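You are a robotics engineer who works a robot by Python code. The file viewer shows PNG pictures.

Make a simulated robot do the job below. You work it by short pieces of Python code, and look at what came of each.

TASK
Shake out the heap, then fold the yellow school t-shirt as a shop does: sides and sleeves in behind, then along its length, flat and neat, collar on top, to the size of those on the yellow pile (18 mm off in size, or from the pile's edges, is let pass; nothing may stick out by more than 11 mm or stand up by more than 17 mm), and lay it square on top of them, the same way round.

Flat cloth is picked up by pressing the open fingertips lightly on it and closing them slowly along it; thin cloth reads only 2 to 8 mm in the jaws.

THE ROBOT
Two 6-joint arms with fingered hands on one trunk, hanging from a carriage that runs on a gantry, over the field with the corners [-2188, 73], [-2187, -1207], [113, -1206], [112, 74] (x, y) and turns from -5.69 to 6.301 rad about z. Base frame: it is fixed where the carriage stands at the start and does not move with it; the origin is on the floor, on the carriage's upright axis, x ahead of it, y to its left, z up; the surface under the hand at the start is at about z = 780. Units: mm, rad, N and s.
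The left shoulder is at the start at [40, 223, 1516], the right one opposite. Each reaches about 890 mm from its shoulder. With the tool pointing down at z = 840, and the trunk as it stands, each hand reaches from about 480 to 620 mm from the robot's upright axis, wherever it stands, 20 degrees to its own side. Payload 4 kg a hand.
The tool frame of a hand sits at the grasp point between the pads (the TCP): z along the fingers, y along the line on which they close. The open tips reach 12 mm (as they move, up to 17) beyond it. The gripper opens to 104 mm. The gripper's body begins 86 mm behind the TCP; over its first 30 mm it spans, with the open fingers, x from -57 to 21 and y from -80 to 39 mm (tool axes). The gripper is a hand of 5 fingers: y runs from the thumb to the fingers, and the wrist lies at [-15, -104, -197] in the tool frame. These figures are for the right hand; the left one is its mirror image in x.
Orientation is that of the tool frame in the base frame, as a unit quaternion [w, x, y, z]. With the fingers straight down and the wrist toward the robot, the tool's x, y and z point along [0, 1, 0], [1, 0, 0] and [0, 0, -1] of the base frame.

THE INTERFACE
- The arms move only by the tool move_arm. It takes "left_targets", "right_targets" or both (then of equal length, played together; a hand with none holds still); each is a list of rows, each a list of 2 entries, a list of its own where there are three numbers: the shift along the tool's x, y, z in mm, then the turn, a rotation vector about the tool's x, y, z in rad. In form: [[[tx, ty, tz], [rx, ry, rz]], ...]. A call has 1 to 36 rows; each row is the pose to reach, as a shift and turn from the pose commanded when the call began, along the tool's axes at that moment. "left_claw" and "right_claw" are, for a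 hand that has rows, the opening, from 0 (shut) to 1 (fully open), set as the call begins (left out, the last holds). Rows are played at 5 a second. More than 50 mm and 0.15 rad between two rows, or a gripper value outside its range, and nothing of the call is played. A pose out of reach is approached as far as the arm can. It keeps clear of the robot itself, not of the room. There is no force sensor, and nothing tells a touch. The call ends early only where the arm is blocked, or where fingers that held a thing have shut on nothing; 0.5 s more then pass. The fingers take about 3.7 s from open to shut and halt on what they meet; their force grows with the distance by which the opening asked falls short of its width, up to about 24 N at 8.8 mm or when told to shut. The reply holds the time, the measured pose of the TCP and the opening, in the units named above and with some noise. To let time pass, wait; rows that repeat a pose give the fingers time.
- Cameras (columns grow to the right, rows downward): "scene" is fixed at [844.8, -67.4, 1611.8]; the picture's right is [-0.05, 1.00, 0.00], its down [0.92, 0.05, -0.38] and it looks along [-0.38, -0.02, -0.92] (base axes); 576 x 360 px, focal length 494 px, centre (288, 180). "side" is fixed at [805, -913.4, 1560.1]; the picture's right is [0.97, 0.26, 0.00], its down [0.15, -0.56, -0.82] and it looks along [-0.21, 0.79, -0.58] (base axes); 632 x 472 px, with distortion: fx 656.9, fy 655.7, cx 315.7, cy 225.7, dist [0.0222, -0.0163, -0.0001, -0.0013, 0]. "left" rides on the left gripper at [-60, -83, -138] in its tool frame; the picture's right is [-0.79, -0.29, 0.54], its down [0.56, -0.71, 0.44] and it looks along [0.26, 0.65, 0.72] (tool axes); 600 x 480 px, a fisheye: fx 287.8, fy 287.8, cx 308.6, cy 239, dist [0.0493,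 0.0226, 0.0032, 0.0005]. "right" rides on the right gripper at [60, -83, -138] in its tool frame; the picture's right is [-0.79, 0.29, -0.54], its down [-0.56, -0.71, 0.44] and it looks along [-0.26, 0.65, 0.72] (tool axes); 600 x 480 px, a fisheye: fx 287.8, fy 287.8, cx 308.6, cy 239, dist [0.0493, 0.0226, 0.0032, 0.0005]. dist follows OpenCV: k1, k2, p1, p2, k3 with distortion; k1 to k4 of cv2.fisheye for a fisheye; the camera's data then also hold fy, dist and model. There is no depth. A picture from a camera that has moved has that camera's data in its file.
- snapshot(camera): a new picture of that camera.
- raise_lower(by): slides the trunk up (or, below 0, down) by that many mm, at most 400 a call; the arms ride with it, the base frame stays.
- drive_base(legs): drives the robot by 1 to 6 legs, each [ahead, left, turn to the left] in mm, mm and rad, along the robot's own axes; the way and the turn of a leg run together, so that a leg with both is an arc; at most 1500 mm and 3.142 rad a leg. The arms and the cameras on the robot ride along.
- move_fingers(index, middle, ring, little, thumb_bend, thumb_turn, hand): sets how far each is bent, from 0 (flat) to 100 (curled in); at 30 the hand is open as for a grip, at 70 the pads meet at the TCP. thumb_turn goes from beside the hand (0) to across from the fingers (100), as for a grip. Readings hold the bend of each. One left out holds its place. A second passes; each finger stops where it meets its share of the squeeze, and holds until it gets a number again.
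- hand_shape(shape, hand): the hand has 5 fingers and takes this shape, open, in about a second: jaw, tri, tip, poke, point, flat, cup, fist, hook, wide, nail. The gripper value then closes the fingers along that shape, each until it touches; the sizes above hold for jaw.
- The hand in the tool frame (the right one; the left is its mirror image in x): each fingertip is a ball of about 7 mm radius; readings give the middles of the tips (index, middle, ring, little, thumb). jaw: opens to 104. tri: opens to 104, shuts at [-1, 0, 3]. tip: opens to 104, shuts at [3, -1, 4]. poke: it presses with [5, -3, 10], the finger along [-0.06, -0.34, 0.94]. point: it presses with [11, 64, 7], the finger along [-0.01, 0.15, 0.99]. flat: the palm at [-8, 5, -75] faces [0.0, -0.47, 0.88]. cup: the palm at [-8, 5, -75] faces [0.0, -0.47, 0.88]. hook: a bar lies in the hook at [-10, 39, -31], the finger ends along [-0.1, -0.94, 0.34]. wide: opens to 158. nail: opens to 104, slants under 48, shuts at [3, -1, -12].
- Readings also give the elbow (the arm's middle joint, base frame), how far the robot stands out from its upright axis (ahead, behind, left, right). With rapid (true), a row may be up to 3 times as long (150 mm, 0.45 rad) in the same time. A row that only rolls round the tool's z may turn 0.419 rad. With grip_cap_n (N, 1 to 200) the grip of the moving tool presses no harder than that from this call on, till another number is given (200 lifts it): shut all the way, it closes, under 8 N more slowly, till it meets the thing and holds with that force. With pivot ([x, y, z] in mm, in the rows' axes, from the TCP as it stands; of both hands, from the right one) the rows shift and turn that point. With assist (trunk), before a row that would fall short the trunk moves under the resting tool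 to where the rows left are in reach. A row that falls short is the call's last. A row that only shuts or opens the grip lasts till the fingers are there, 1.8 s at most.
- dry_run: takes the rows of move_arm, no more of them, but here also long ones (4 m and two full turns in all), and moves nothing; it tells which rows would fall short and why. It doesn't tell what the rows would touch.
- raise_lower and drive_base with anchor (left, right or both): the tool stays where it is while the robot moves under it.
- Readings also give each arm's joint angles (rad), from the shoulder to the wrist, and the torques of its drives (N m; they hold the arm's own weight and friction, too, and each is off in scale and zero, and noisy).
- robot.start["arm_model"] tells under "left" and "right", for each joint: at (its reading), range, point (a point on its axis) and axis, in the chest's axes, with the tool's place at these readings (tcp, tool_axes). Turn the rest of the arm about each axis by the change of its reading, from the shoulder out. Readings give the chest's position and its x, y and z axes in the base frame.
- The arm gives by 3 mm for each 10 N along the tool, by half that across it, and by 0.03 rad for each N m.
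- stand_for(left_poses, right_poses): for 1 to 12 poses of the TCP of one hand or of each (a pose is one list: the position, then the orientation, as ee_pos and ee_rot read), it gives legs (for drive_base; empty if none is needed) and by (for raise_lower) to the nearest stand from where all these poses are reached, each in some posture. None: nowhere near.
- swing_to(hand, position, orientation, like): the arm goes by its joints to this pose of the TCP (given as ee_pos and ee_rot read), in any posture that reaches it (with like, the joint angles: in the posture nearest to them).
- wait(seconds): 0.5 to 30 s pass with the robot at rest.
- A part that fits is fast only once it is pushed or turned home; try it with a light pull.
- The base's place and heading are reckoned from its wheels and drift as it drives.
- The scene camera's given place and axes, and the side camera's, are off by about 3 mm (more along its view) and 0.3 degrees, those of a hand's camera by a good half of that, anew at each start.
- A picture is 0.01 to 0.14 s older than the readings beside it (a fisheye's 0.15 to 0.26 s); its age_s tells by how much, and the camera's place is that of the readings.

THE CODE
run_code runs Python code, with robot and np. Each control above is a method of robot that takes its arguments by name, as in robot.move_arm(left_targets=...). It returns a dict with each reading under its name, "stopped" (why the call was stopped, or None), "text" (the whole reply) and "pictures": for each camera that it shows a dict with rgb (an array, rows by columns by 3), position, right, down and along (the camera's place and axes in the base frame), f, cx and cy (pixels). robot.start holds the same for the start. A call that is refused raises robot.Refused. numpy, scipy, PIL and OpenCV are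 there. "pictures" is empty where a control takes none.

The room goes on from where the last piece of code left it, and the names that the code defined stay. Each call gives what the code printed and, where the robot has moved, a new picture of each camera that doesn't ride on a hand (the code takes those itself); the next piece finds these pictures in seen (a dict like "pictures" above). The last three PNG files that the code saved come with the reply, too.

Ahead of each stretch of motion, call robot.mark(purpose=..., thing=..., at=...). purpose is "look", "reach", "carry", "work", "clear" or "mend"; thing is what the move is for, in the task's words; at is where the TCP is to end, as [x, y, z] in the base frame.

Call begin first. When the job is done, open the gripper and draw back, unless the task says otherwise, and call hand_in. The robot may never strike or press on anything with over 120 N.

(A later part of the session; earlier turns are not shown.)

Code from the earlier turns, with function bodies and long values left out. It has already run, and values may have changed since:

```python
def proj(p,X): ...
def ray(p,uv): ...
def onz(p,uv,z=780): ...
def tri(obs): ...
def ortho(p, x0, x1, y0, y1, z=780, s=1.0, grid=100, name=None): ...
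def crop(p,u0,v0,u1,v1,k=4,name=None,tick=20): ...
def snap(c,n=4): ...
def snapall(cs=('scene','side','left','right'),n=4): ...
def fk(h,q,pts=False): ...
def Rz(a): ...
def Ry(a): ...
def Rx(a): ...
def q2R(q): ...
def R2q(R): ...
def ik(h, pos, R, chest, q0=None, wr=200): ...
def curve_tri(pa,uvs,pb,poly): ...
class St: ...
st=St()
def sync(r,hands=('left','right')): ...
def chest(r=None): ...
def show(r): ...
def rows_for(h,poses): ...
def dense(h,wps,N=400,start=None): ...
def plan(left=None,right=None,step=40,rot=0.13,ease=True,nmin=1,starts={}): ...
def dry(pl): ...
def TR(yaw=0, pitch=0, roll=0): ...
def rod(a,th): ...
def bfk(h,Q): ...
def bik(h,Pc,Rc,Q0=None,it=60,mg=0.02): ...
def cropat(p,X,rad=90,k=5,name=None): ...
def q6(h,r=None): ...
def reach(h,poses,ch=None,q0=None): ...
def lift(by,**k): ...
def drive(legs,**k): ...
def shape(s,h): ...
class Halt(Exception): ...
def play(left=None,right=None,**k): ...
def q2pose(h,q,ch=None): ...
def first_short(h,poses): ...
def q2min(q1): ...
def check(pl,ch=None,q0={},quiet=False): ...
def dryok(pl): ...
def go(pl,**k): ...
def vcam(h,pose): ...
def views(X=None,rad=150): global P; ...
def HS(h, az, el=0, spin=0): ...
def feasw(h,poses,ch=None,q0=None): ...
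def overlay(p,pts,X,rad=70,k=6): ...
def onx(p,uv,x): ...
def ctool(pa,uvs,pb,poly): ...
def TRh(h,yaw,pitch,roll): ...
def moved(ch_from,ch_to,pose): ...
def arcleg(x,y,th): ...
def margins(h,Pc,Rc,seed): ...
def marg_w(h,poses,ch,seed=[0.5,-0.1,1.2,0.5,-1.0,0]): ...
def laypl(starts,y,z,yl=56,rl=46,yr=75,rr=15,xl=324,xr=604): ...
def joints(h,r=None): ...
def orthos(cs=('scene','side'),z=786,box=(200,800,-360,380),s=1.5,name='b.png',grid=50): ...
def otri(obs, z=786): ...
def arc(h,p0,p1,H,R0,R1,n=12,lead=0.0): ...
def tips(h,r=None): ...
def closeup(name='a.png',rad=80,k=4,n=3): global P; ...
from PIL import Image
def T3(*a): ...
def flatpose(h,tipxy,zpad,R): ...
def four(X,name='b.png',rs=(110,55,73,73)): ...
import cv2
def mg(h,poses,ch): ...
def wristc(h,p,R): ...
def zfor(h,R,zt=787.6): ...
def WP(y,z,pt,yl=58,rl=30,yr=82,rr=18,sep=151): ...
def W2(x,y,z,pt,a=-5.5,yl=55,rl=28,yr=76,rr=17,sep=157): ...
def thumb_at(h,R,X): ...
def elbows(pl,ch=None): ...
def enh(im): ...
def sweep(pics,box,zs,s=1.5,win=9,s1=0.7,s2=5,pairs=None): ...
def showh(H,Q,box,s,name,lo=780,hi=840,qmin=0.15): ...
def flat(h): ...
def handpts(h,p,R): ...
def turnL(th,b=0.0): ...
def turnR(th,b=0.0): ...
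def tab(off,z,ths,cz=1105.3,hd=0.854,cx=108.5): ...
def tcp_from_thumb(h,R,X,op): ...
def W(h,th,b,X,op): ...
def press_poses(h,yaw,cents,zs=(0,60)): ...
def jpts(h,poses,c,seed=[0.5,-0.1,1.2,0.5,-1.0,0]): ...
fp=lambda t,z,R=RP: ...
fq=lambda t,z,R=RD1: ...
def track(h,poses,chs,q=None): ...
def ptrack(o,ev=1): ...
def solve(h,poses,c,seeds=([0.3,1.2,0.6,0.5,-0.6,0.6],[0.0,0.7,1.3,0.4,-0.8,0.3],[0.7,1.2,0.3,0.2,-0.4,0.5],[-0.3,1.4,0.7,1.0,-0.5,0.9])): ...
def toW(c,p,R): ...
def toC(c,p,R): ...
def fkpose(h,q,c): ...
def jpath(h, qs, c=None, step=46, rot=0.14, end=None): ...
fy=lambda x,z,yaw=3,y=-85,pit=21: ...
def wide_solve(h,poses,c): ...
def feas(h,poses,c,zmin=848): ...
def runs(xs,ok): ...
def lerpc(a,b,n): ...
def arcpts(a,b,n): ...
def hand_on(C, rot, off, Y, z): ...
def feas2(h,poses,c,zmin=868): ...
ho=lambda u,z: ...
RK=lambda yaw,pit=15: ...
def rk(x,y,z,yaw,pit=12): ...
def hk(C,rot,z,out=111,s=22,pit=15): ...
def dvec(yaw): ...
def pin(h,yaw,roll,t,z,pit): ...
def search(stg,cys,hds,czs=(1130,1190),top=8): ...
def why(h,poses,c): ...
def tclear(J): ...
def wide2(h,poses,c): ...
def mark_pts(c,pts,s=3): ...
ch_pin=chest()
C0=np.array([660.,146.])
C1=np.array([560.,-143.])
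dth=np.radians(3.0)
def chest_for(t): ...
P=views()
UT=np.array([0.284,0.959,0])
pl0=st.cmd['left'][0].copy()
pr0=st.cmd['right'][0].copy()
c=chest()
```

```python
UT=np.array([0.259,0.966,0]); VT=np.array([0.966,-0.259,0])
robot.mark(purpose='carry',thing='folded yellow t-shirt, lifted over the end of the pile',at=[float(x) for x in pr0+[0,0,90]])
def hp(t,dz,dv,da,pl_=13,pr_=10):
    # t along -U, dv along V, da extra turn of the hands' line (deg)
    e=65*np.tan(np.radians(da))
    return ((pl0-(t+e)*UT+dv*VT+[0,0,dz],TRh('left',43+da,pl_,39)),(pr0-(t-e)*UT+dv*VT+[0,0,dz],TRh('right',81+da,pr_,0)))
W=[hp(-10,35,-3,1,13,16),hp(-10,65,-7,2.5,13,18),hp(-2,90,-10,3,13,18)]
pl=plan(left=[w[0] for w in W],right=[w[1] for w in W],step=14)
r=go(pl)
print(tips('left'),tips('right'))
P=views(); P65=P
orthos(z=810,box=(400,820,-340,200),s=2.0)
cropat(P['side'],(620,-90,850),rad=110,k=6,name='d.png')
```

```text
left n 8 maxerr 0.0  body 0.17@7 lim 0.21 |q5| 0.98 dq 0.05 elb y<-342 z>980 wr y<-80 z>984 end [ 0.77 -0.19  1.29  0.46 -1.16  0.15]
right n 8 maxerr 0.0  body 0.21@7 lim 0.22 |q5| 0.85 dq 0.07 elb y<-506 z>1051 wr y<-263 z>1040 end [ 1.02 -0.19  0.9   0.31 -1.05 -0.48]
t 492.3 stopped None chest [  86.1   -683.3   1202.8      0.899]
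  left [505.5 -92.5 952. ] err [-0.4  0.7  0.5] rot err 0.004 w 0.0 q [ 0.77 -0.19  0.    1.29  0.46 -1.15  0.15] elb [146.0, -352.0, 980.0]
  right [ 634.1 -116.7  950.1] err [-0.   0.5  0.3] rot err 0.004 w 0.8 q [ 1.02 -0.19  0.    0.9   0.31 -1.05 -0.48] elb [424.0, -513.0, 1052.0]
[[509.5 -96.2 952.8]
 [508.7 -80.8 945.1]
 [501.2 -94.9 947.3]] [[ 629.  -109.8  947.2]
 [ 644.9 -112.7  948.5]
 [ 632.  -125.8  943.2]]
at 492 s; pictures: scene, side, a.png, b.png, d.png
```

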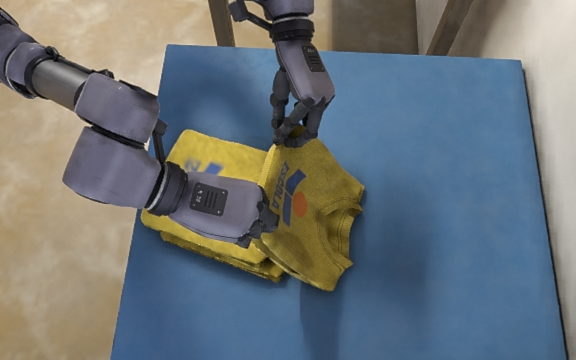

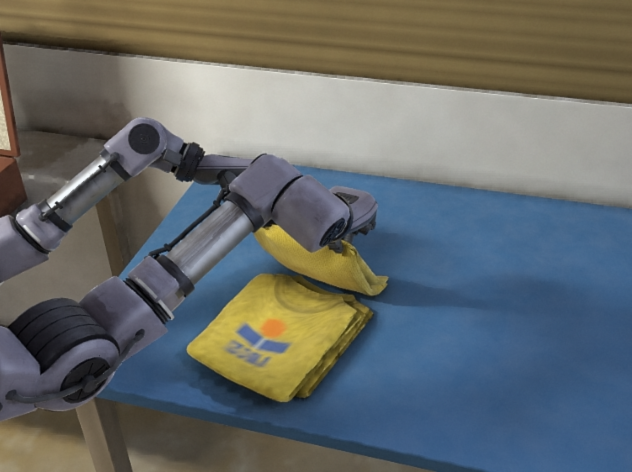

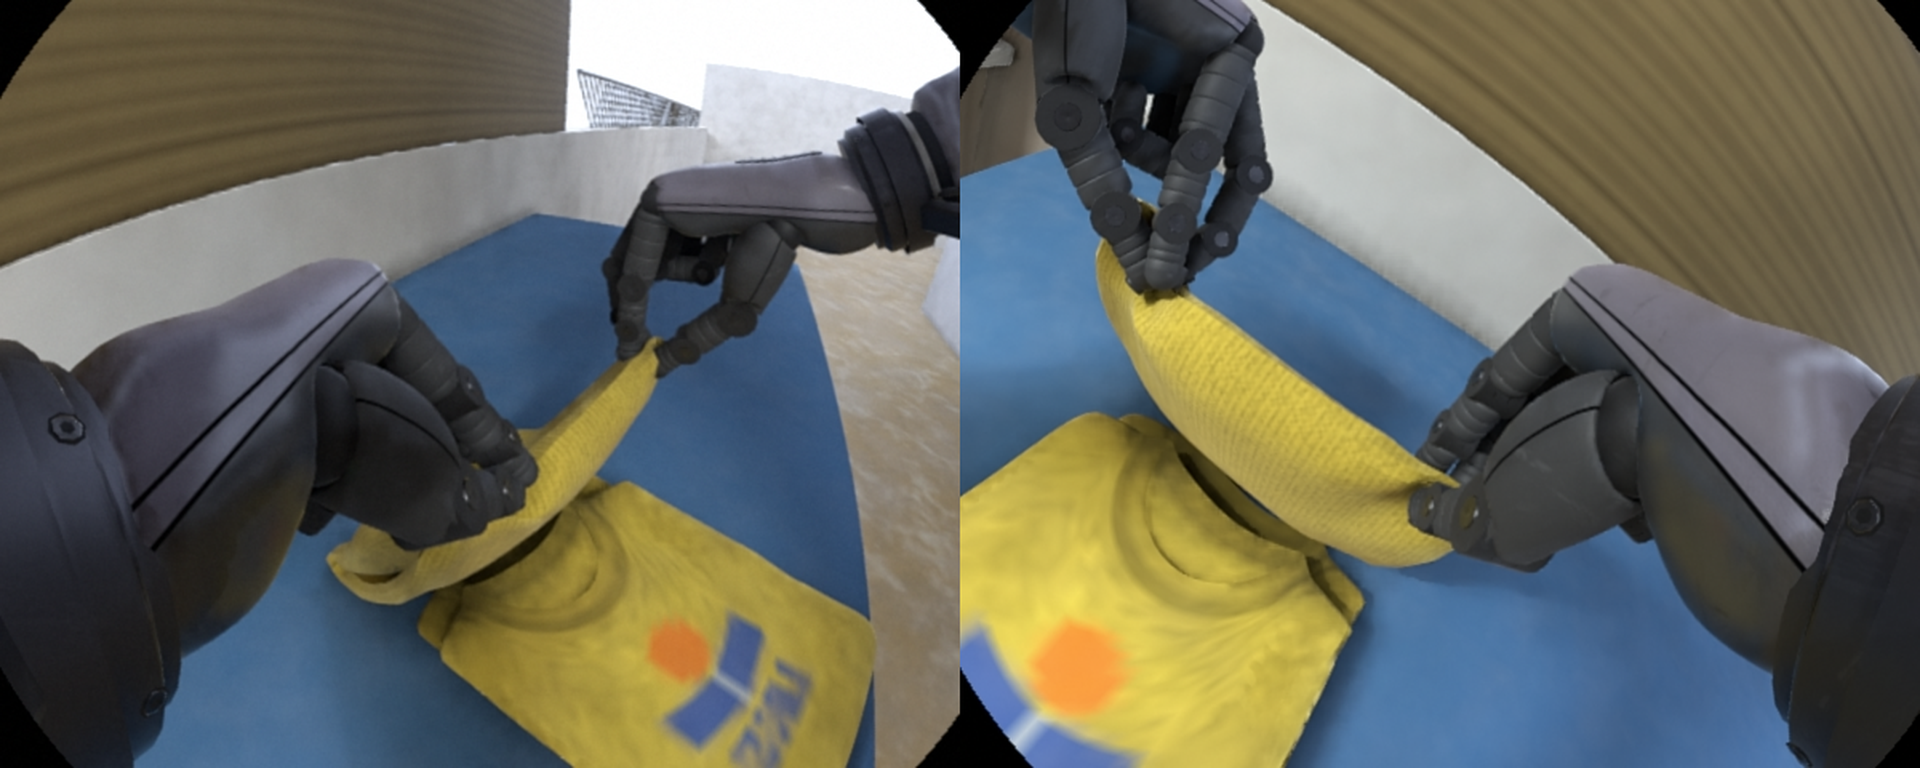

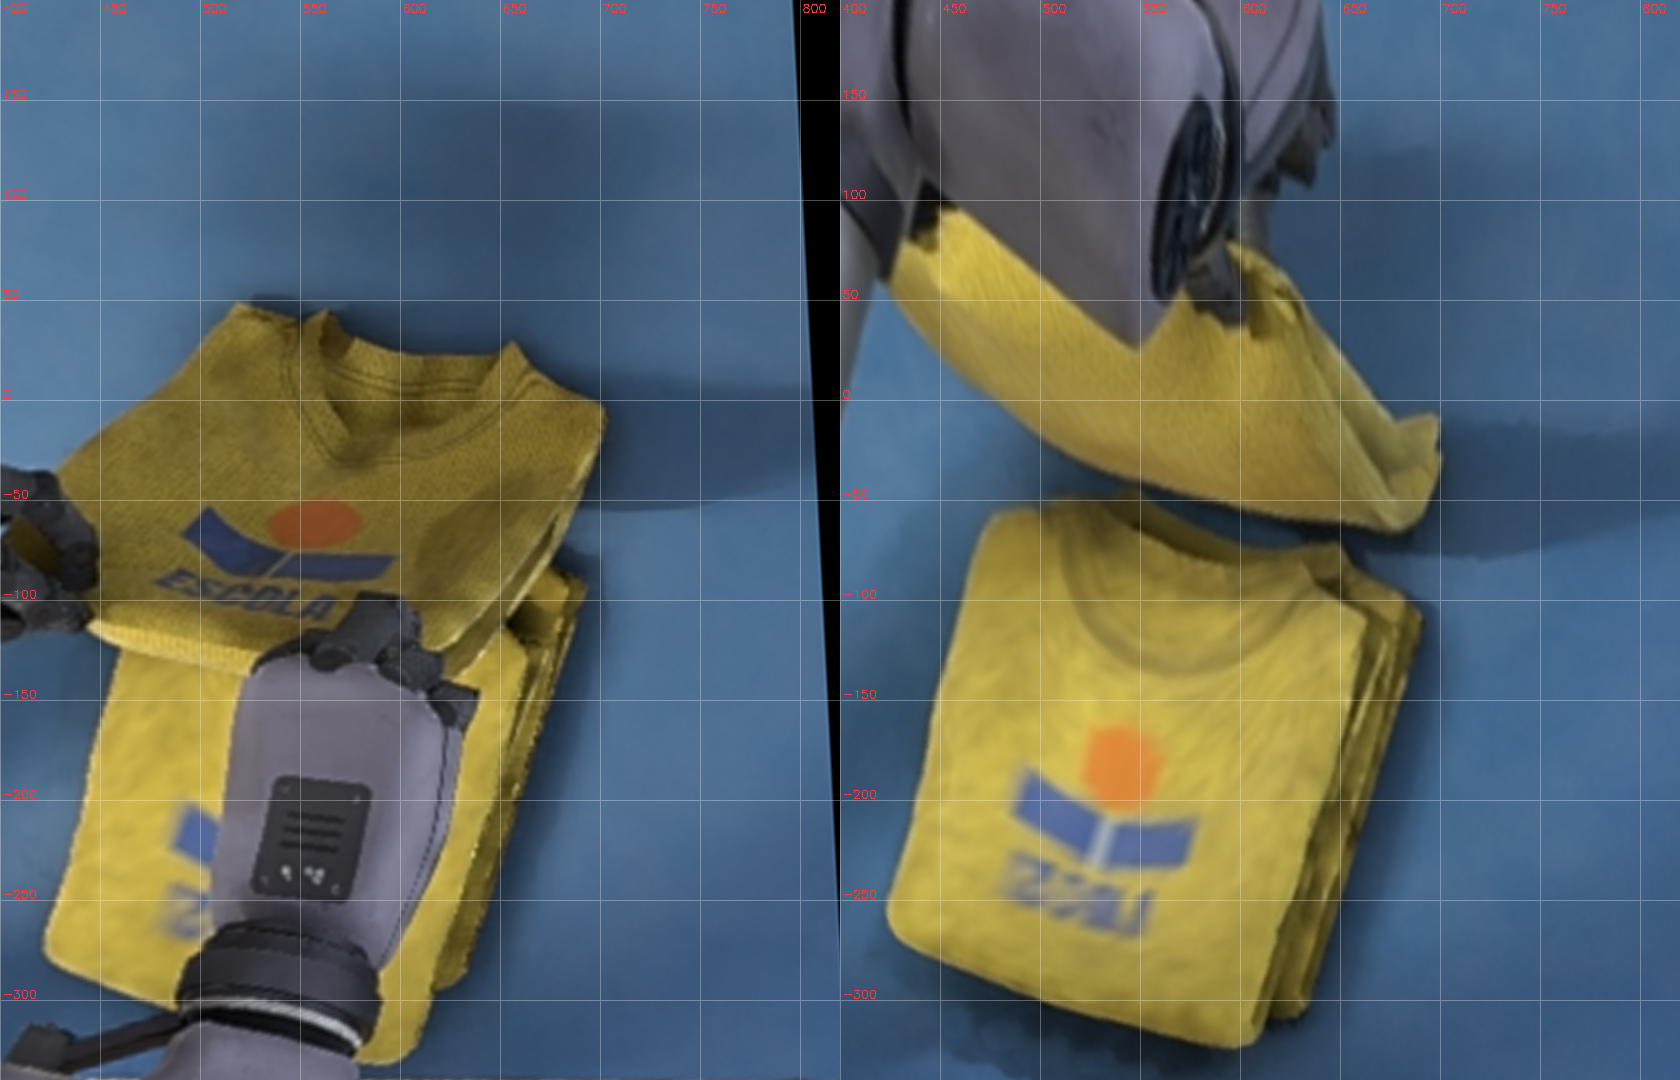

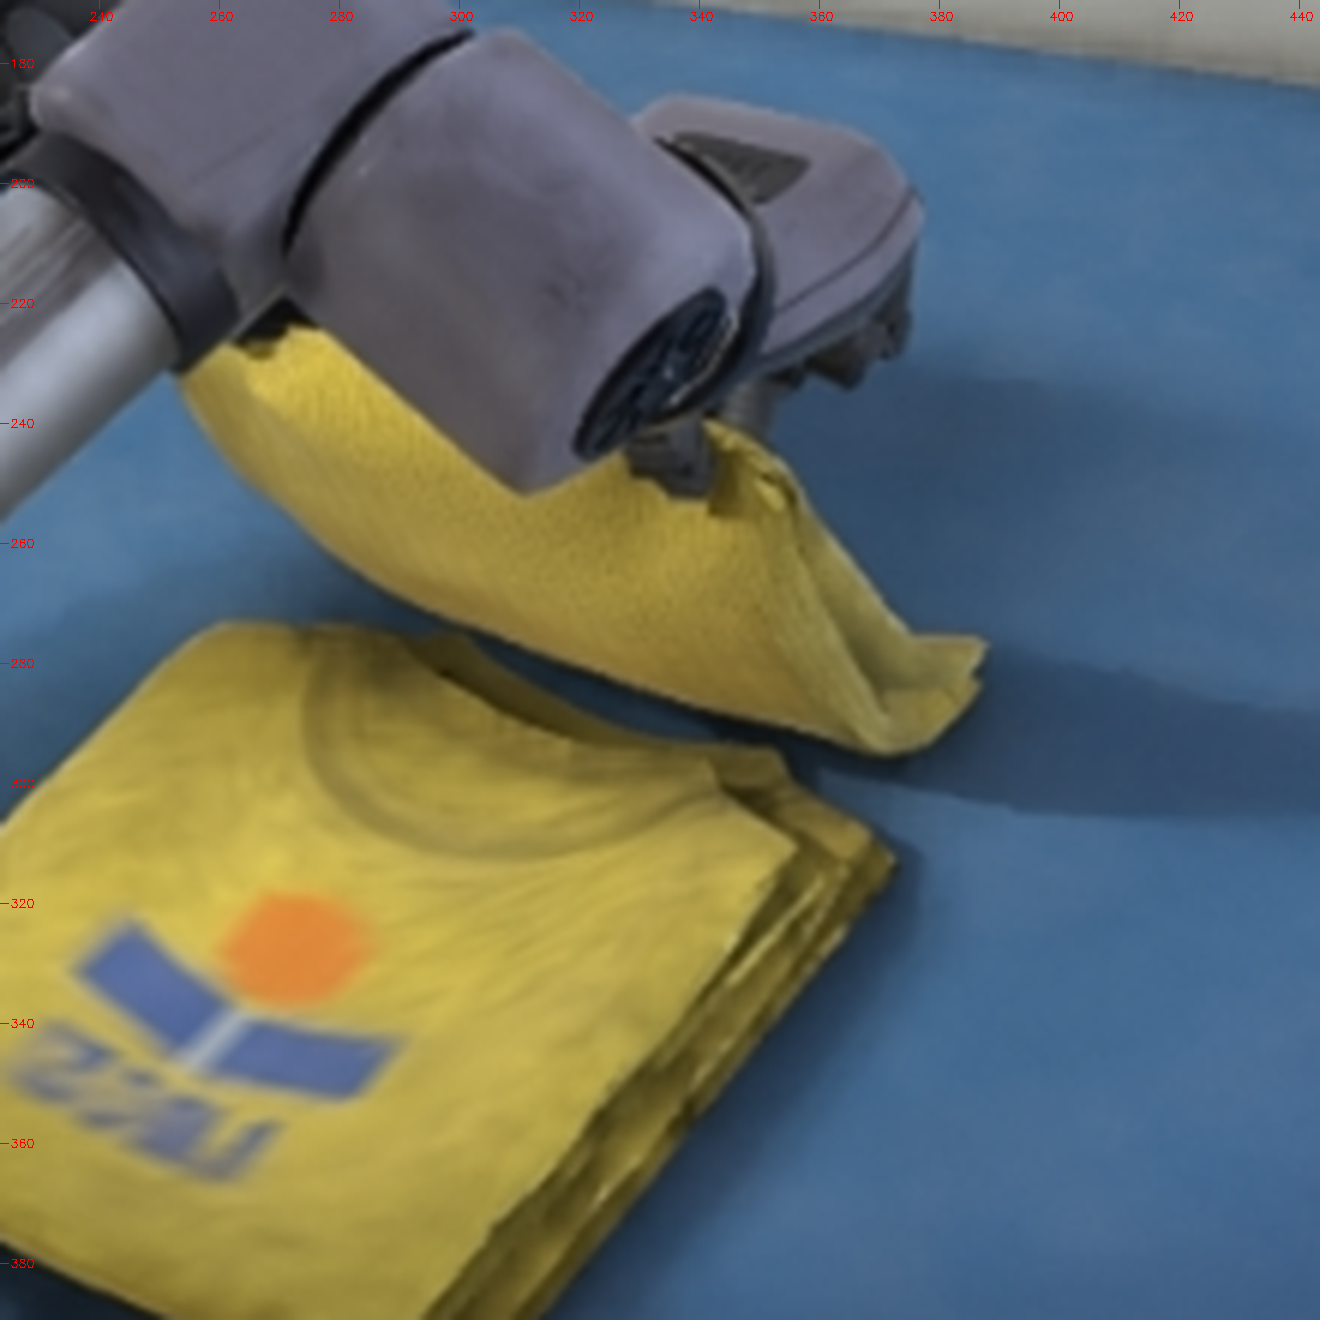

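```python
W=[hp(-12,137,-9,3,13,20)]
pl=plan(left=[w[0] for w in W],right=[w[1] for w in W],step=14)
r=go(pl)
c=chest(); d=-72*UT
r=drive([arcleg(c[0]+d[0],c[1]+d[1],c[3])])
print(tips('left'),tips('right'))
P=views(); P66=P
orthos(z=820,box=(380,800,-360,140),s=2.0)
cropat(P['side'],(600,-130,870),rad=110,k=6,name='d.png')
```

```text
left n 5 maxerr 0.0  body 0.17@0 lim 0.21 |q5| 1.16 dq 0.02 elb y<-337 z>983 wr y<-86 z>1074 end [ 0.85 -0.18  1.28  0.45 -1.22  0.2 ]
right n 5 maxerr 0.0  body 0.21@2 lim 0.22 |q5| 1.06 dq 0.02 elb y<-506 z>1053 wr y<-274 z>1110 end [ 1.08 -0.19  0.9   0.32 -1.08 -0.46]
t 493.9 stopped None chest [  86.1   -683.3   1202.8      0.899]
  left [509.1 -83.5 999.1] err [-0.3  0.3  0.6] rot err 0.004 w 0.0 q [ 0.85 -0.18  0.    1.29  0.45 -1.22  0.2 ] elb [156.0, -337.0, 1002.0]
  right [ 637.9 -107.8  996.9] err [ 0.2 -0.   0.1] rot err 0.002 w 0.8 q [ 1.09 -0.18  0.    0.9   0.32 -1.08 -0.46] elb [431.0, -506.0, 1072.0]
t 495.4 stopped None chest [  67.7   -752.    1202.8      0.899]
  left [ 490.6 -152.   999.1] err [0. 0. 0.] rot err 0.000 w 0.0 q [ 0.85 -0.18  0.    1.29  0.45 -1.22  0.2 ] elb [138.0, -406.0, 1002.0]
  right [ 619.3 -176.1  997.3] err [0. 0. 0.] rot err 0.000 w 0.8 q [ 1.09 -0.19  0.    0.9   0.32 -1.08 -0.46] elb [412.0, -575.0, 1072.0]
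[[ 494.6 -155.7  999.9]
 [ 493.8 -140.3  992.2]
 [ 486.3 -154.4  994.4]] [[ 614.2 -169.1  994.6]
 [ 630.1 -172.   995.9]
 [ 617.3 -184.9  990.1]]
at 496 s; pictures: scene, side, a.png, b.png, d.png
```

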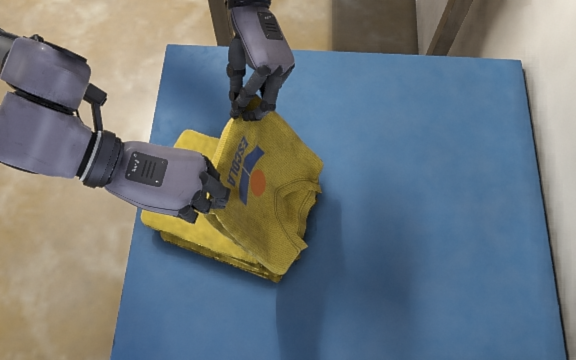

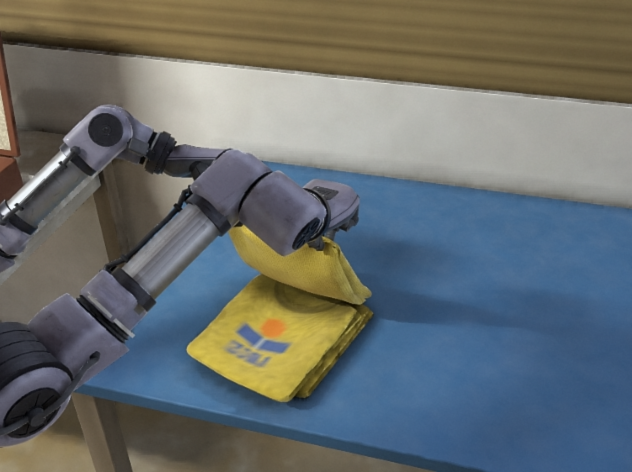

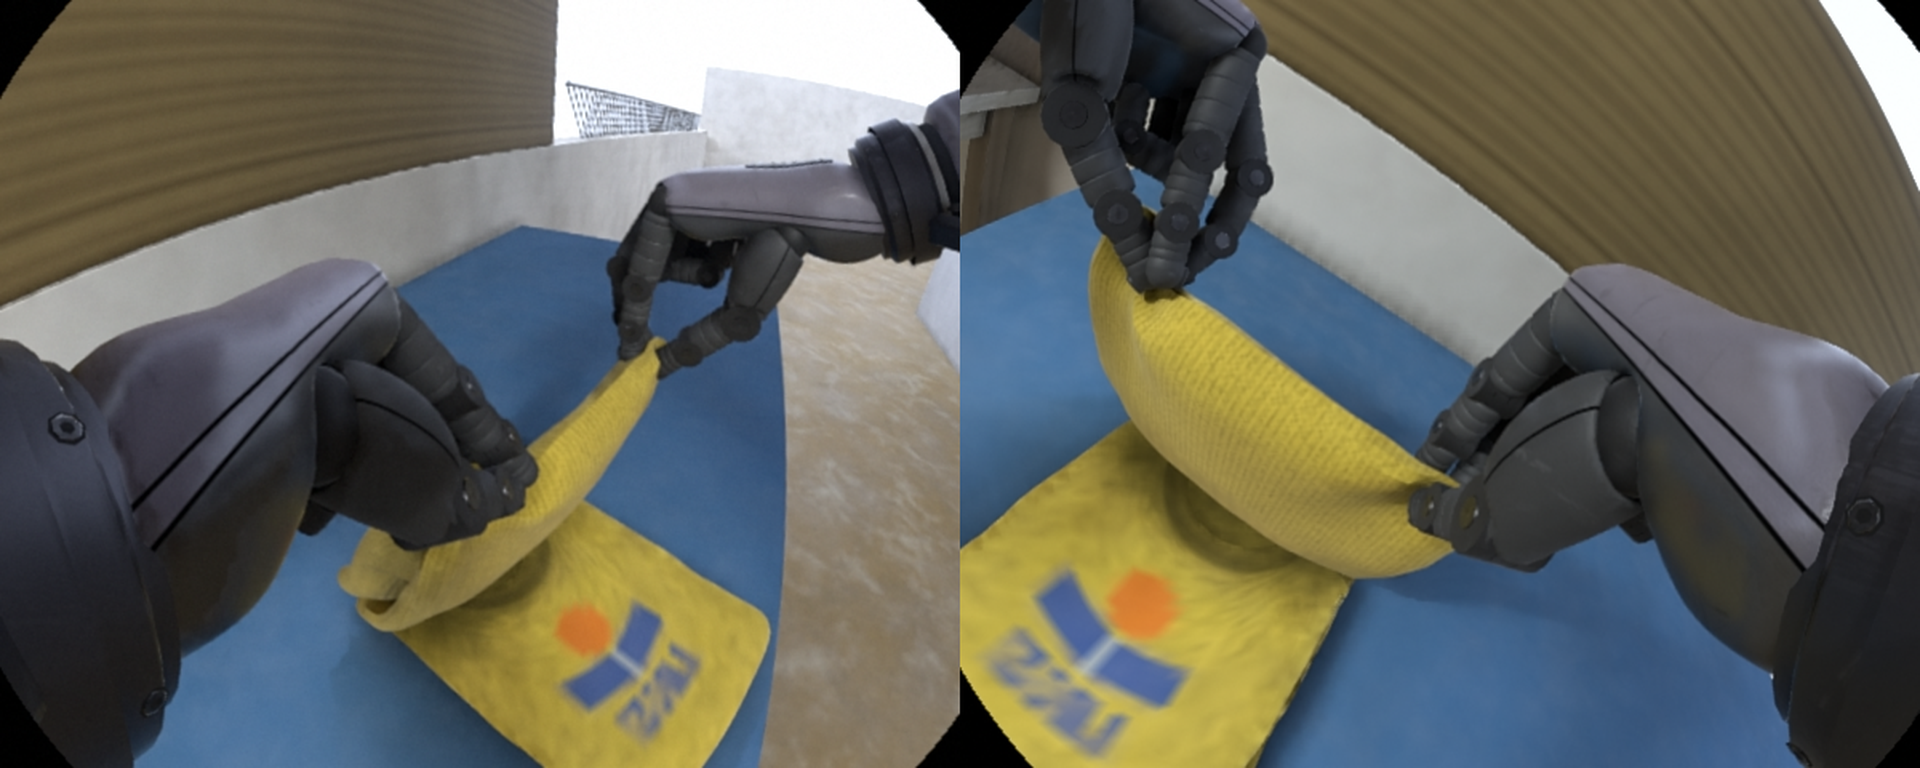

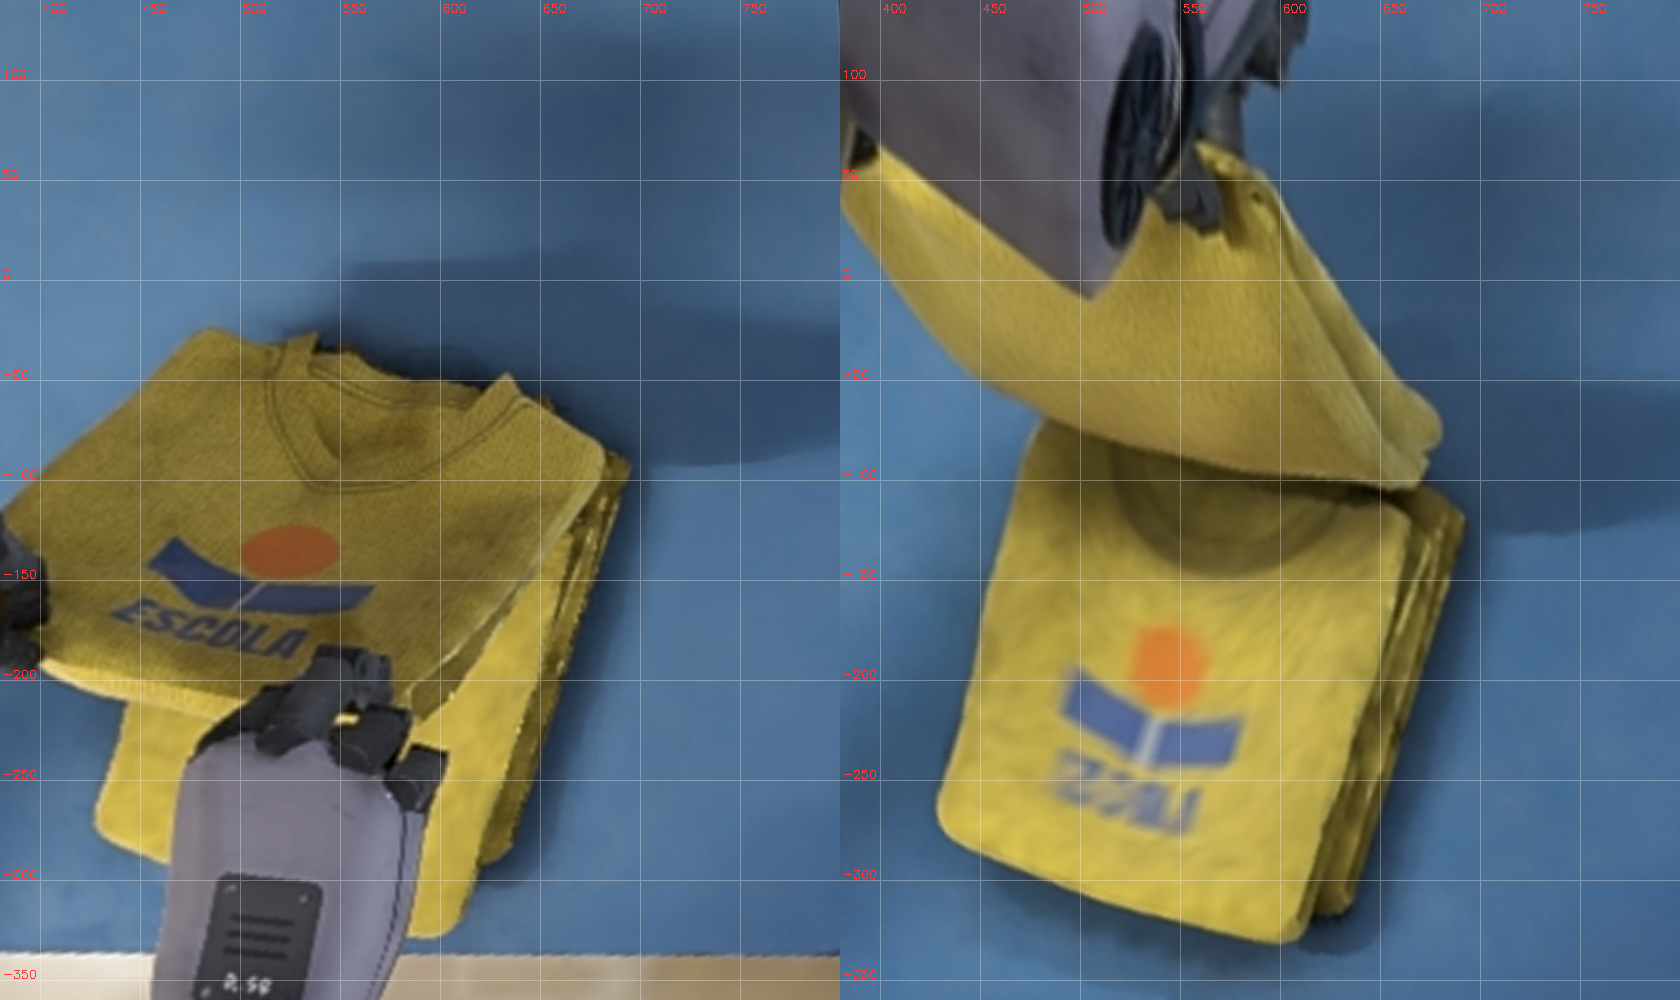

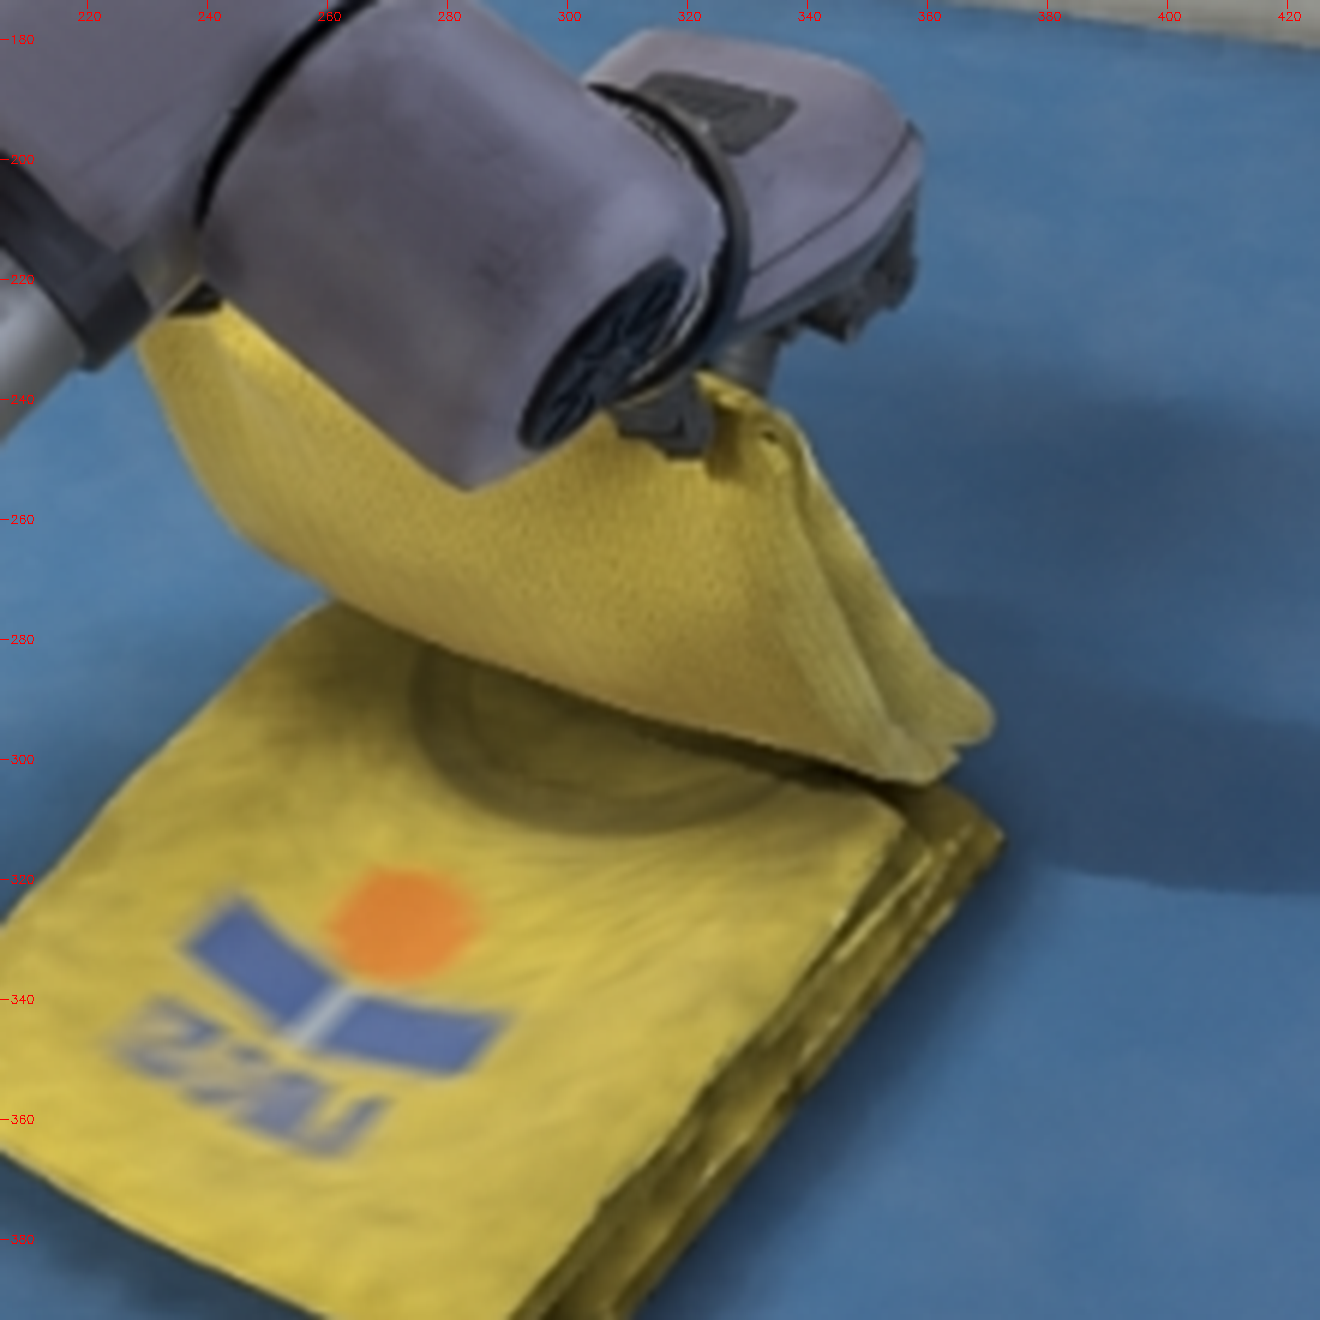

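```python
c=chest(); d=-42*UT-1*VT
r=drive([arcleg(c[0]+d[0],c[1]+d[1],c[3])])
print(tips('left'),tips('right'))
P=views(); P67=P
def uvortho(p,z,C,rot,hw=140,hl=170,s=3,box=True):
    # view aligned with the pile: up = collar
    R=Rz(np.radians(rot)); vs=np.arange(-hw,hw,1/s); us=np.arange(hl,-hl,-1/s)
    Vv,Uu=np.meshgrid(vs,us); W=np.stack([C[0]+R[0,0]*Vv+R[0,1]*Uu,C[1]+R[1,0]*Vv+R[1,1]*Uu,np.full_like(Vv,z)],-1)
    uv=proj(p,W).astype(np.float32); im=cv2.remap(p['rgb'],uv[...,0],uv[...,1],cv2.INTER_CUBIC); ov=im.copy()
    for v in range(-int(hw//20)*20,int(hw),20):
        x=int((v+hw)*s); cv2.line(ov,(x,0),(x,im.shape[0]),(255,255,255),1)
    for u in range(-int(hl//20)*20,int(hl),20):
        y=int((hl-u)*s); cv2.line(ov,(0,y),(im.shape[1],y),(255,255,255),1)
    im=cv2.addWeighted(ov,0.22,im,0.78,0)
    for v in range(-int(hw//20)*20,int(hw),20): cv2.putText(im,str(v),(int((v+hw)*s)+2,12),0,0.4,(255,60,60),1)
    for u in range(-int(hl//20)*20,int(hl),20): cv2.putText(im,str(u),(2,int((hl-u)*s)-2),0,0.4,(255,60,60),1)
    if box: cv2.rectangle(im,(int((hw-98.5)*s),int((hl-120)*s)),(int((hw+98.5)*s),int((hl+120)*s)),(255,0,255),1)
    return im
CT=(545.9,-195); rT=-15
Image.fromarray(np.hstack([uvortho(P[c],z,CT,rT) for c,z in (('scene',825),('side',821))])).save('b.png')
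cropat(P['side'],(600,-150,870),rad=110,k=6,name='d.png')
```

```text
t 497.2 stopped None chest [  55.4   -792.    1202.8      0.899]
  left [ 478.3 -192.1  999.1] err [0. 0. 0.] rot err 0.000 w 0.0 q [ 0.85 -0.18  0.    1.29  0.45 -1.22  0.2 ] elb [125.0, -446.0, 1002.0]
  right [ 607.  -216.2  997.3] err [0. 0. 0.] rot err 0.000 w 0.8 q [ 1.09 -0.19  0.    0.9   0.32 -1.08 -0.46] elb [400.0, -615.0, 1072.0]
[[ 482.3 -195.8  999.9]
 [ 481.5 -180.4  992.2]
 [ 474.  -194.5  994.4]] [[ 601.9 -209.2  994.6]
 [ 617.8 -212.1  995.9]
 [ 605.  -225.   990.1]]
at 497 s; pictures: scene, side, a.png, b.png, d.png
```

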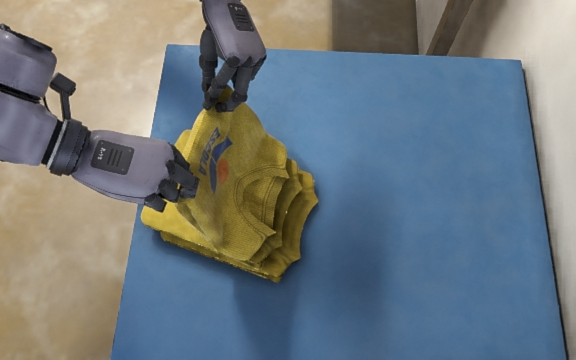

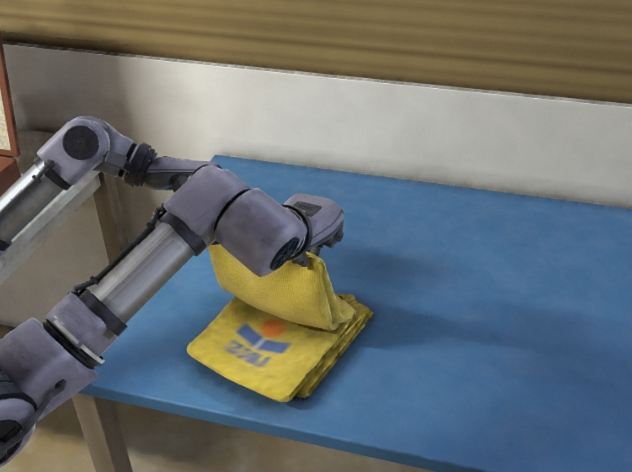

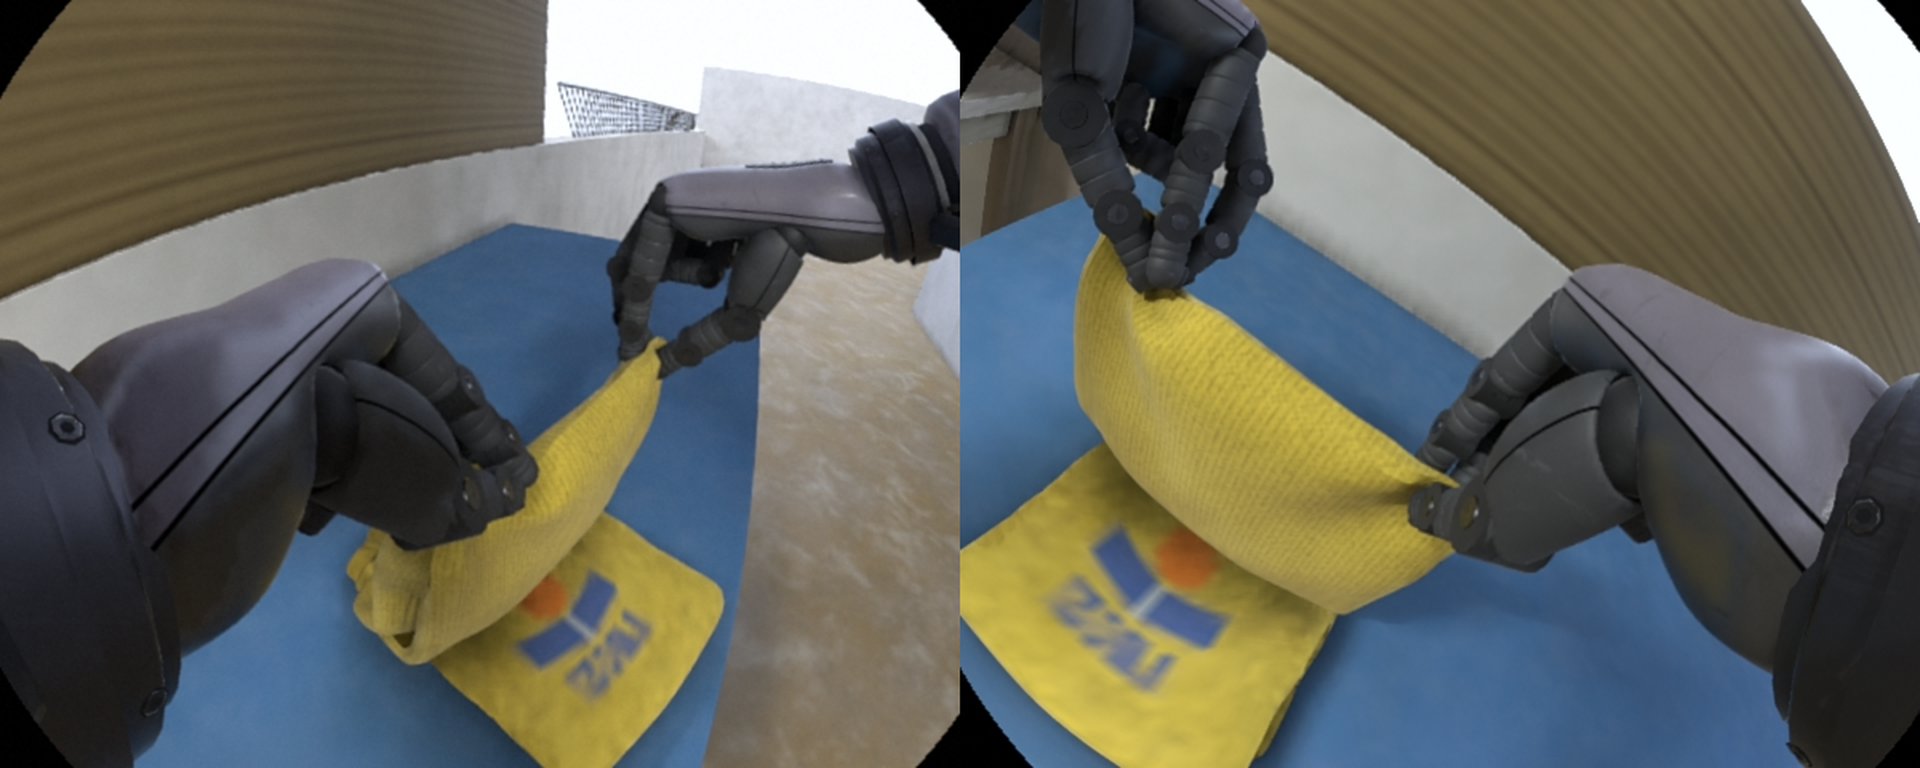

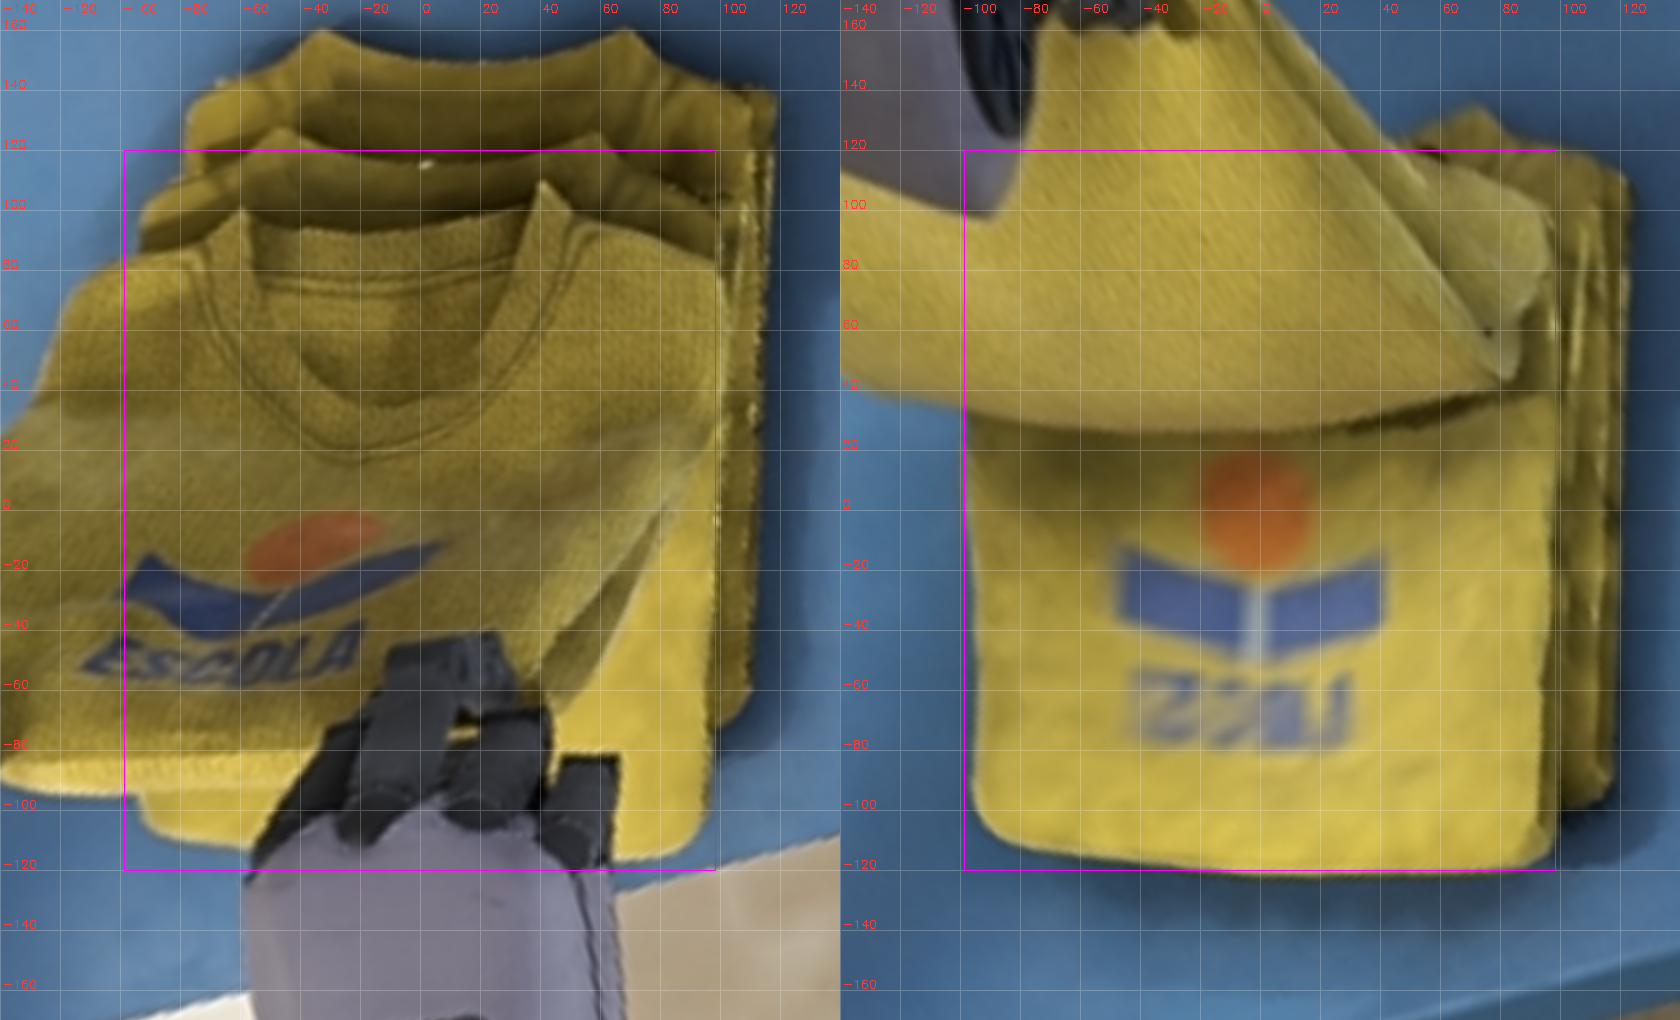

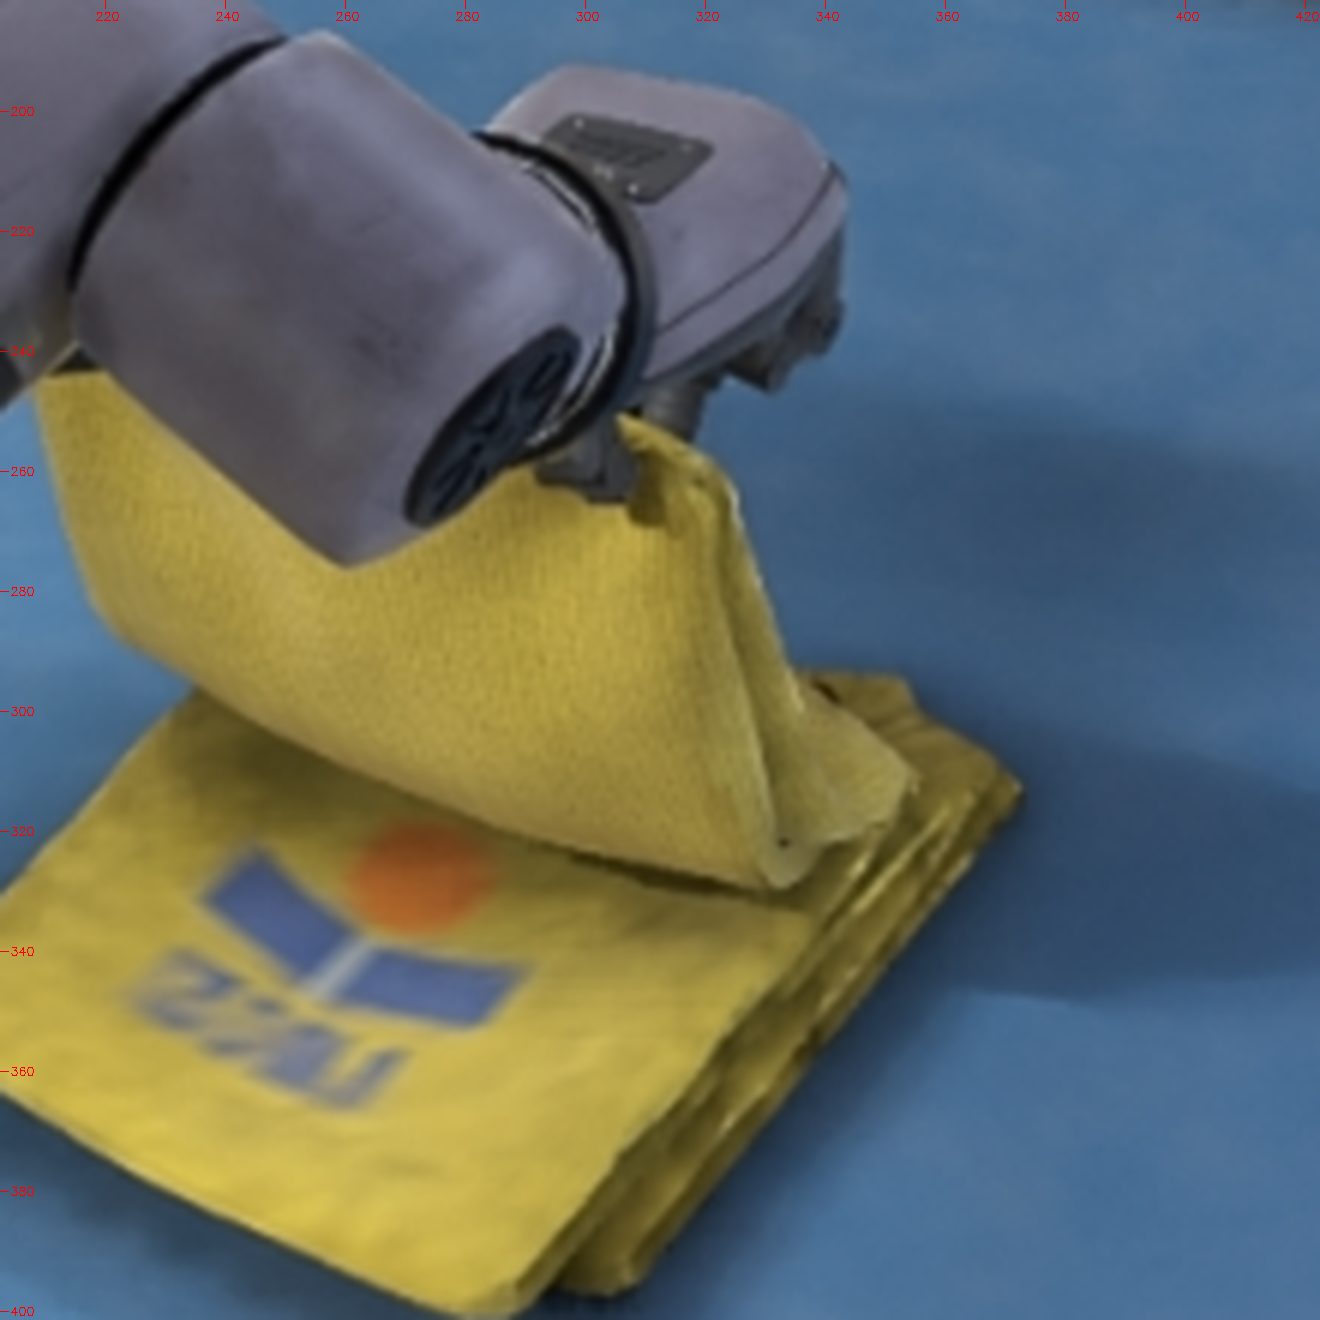

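```python
PP={c:snap(c,8) for c in ('side','left','scene')}
crop(PP['side'],300,280,380,345,14,'b.png')
crop(PP['left'],205,320,305,425,10,'c.png')
crop(PP['scene'],190,120,330,290,7,'d.png')
for c in ('left','right'): print(c,P[c]['position'])
def TF(X): 
    X=np.array(X,float); return np.r_[(Rz(np.radians(rT)).T@np.r_[X[:2]-CT,0])[:2],X[2]].round(1)
print(TF(st.r['left_ee_pos']),TF(st.r['right_ee_pos']))
```

```text
left [ 370.    -247.867 1122.433]
right [ 533.7 -336.  1098.1]
[-66.  -14.7 999.1] [ 64.5  -4.7 997.3]
at 498 s; pictures: b.png, c.png, d.png
```

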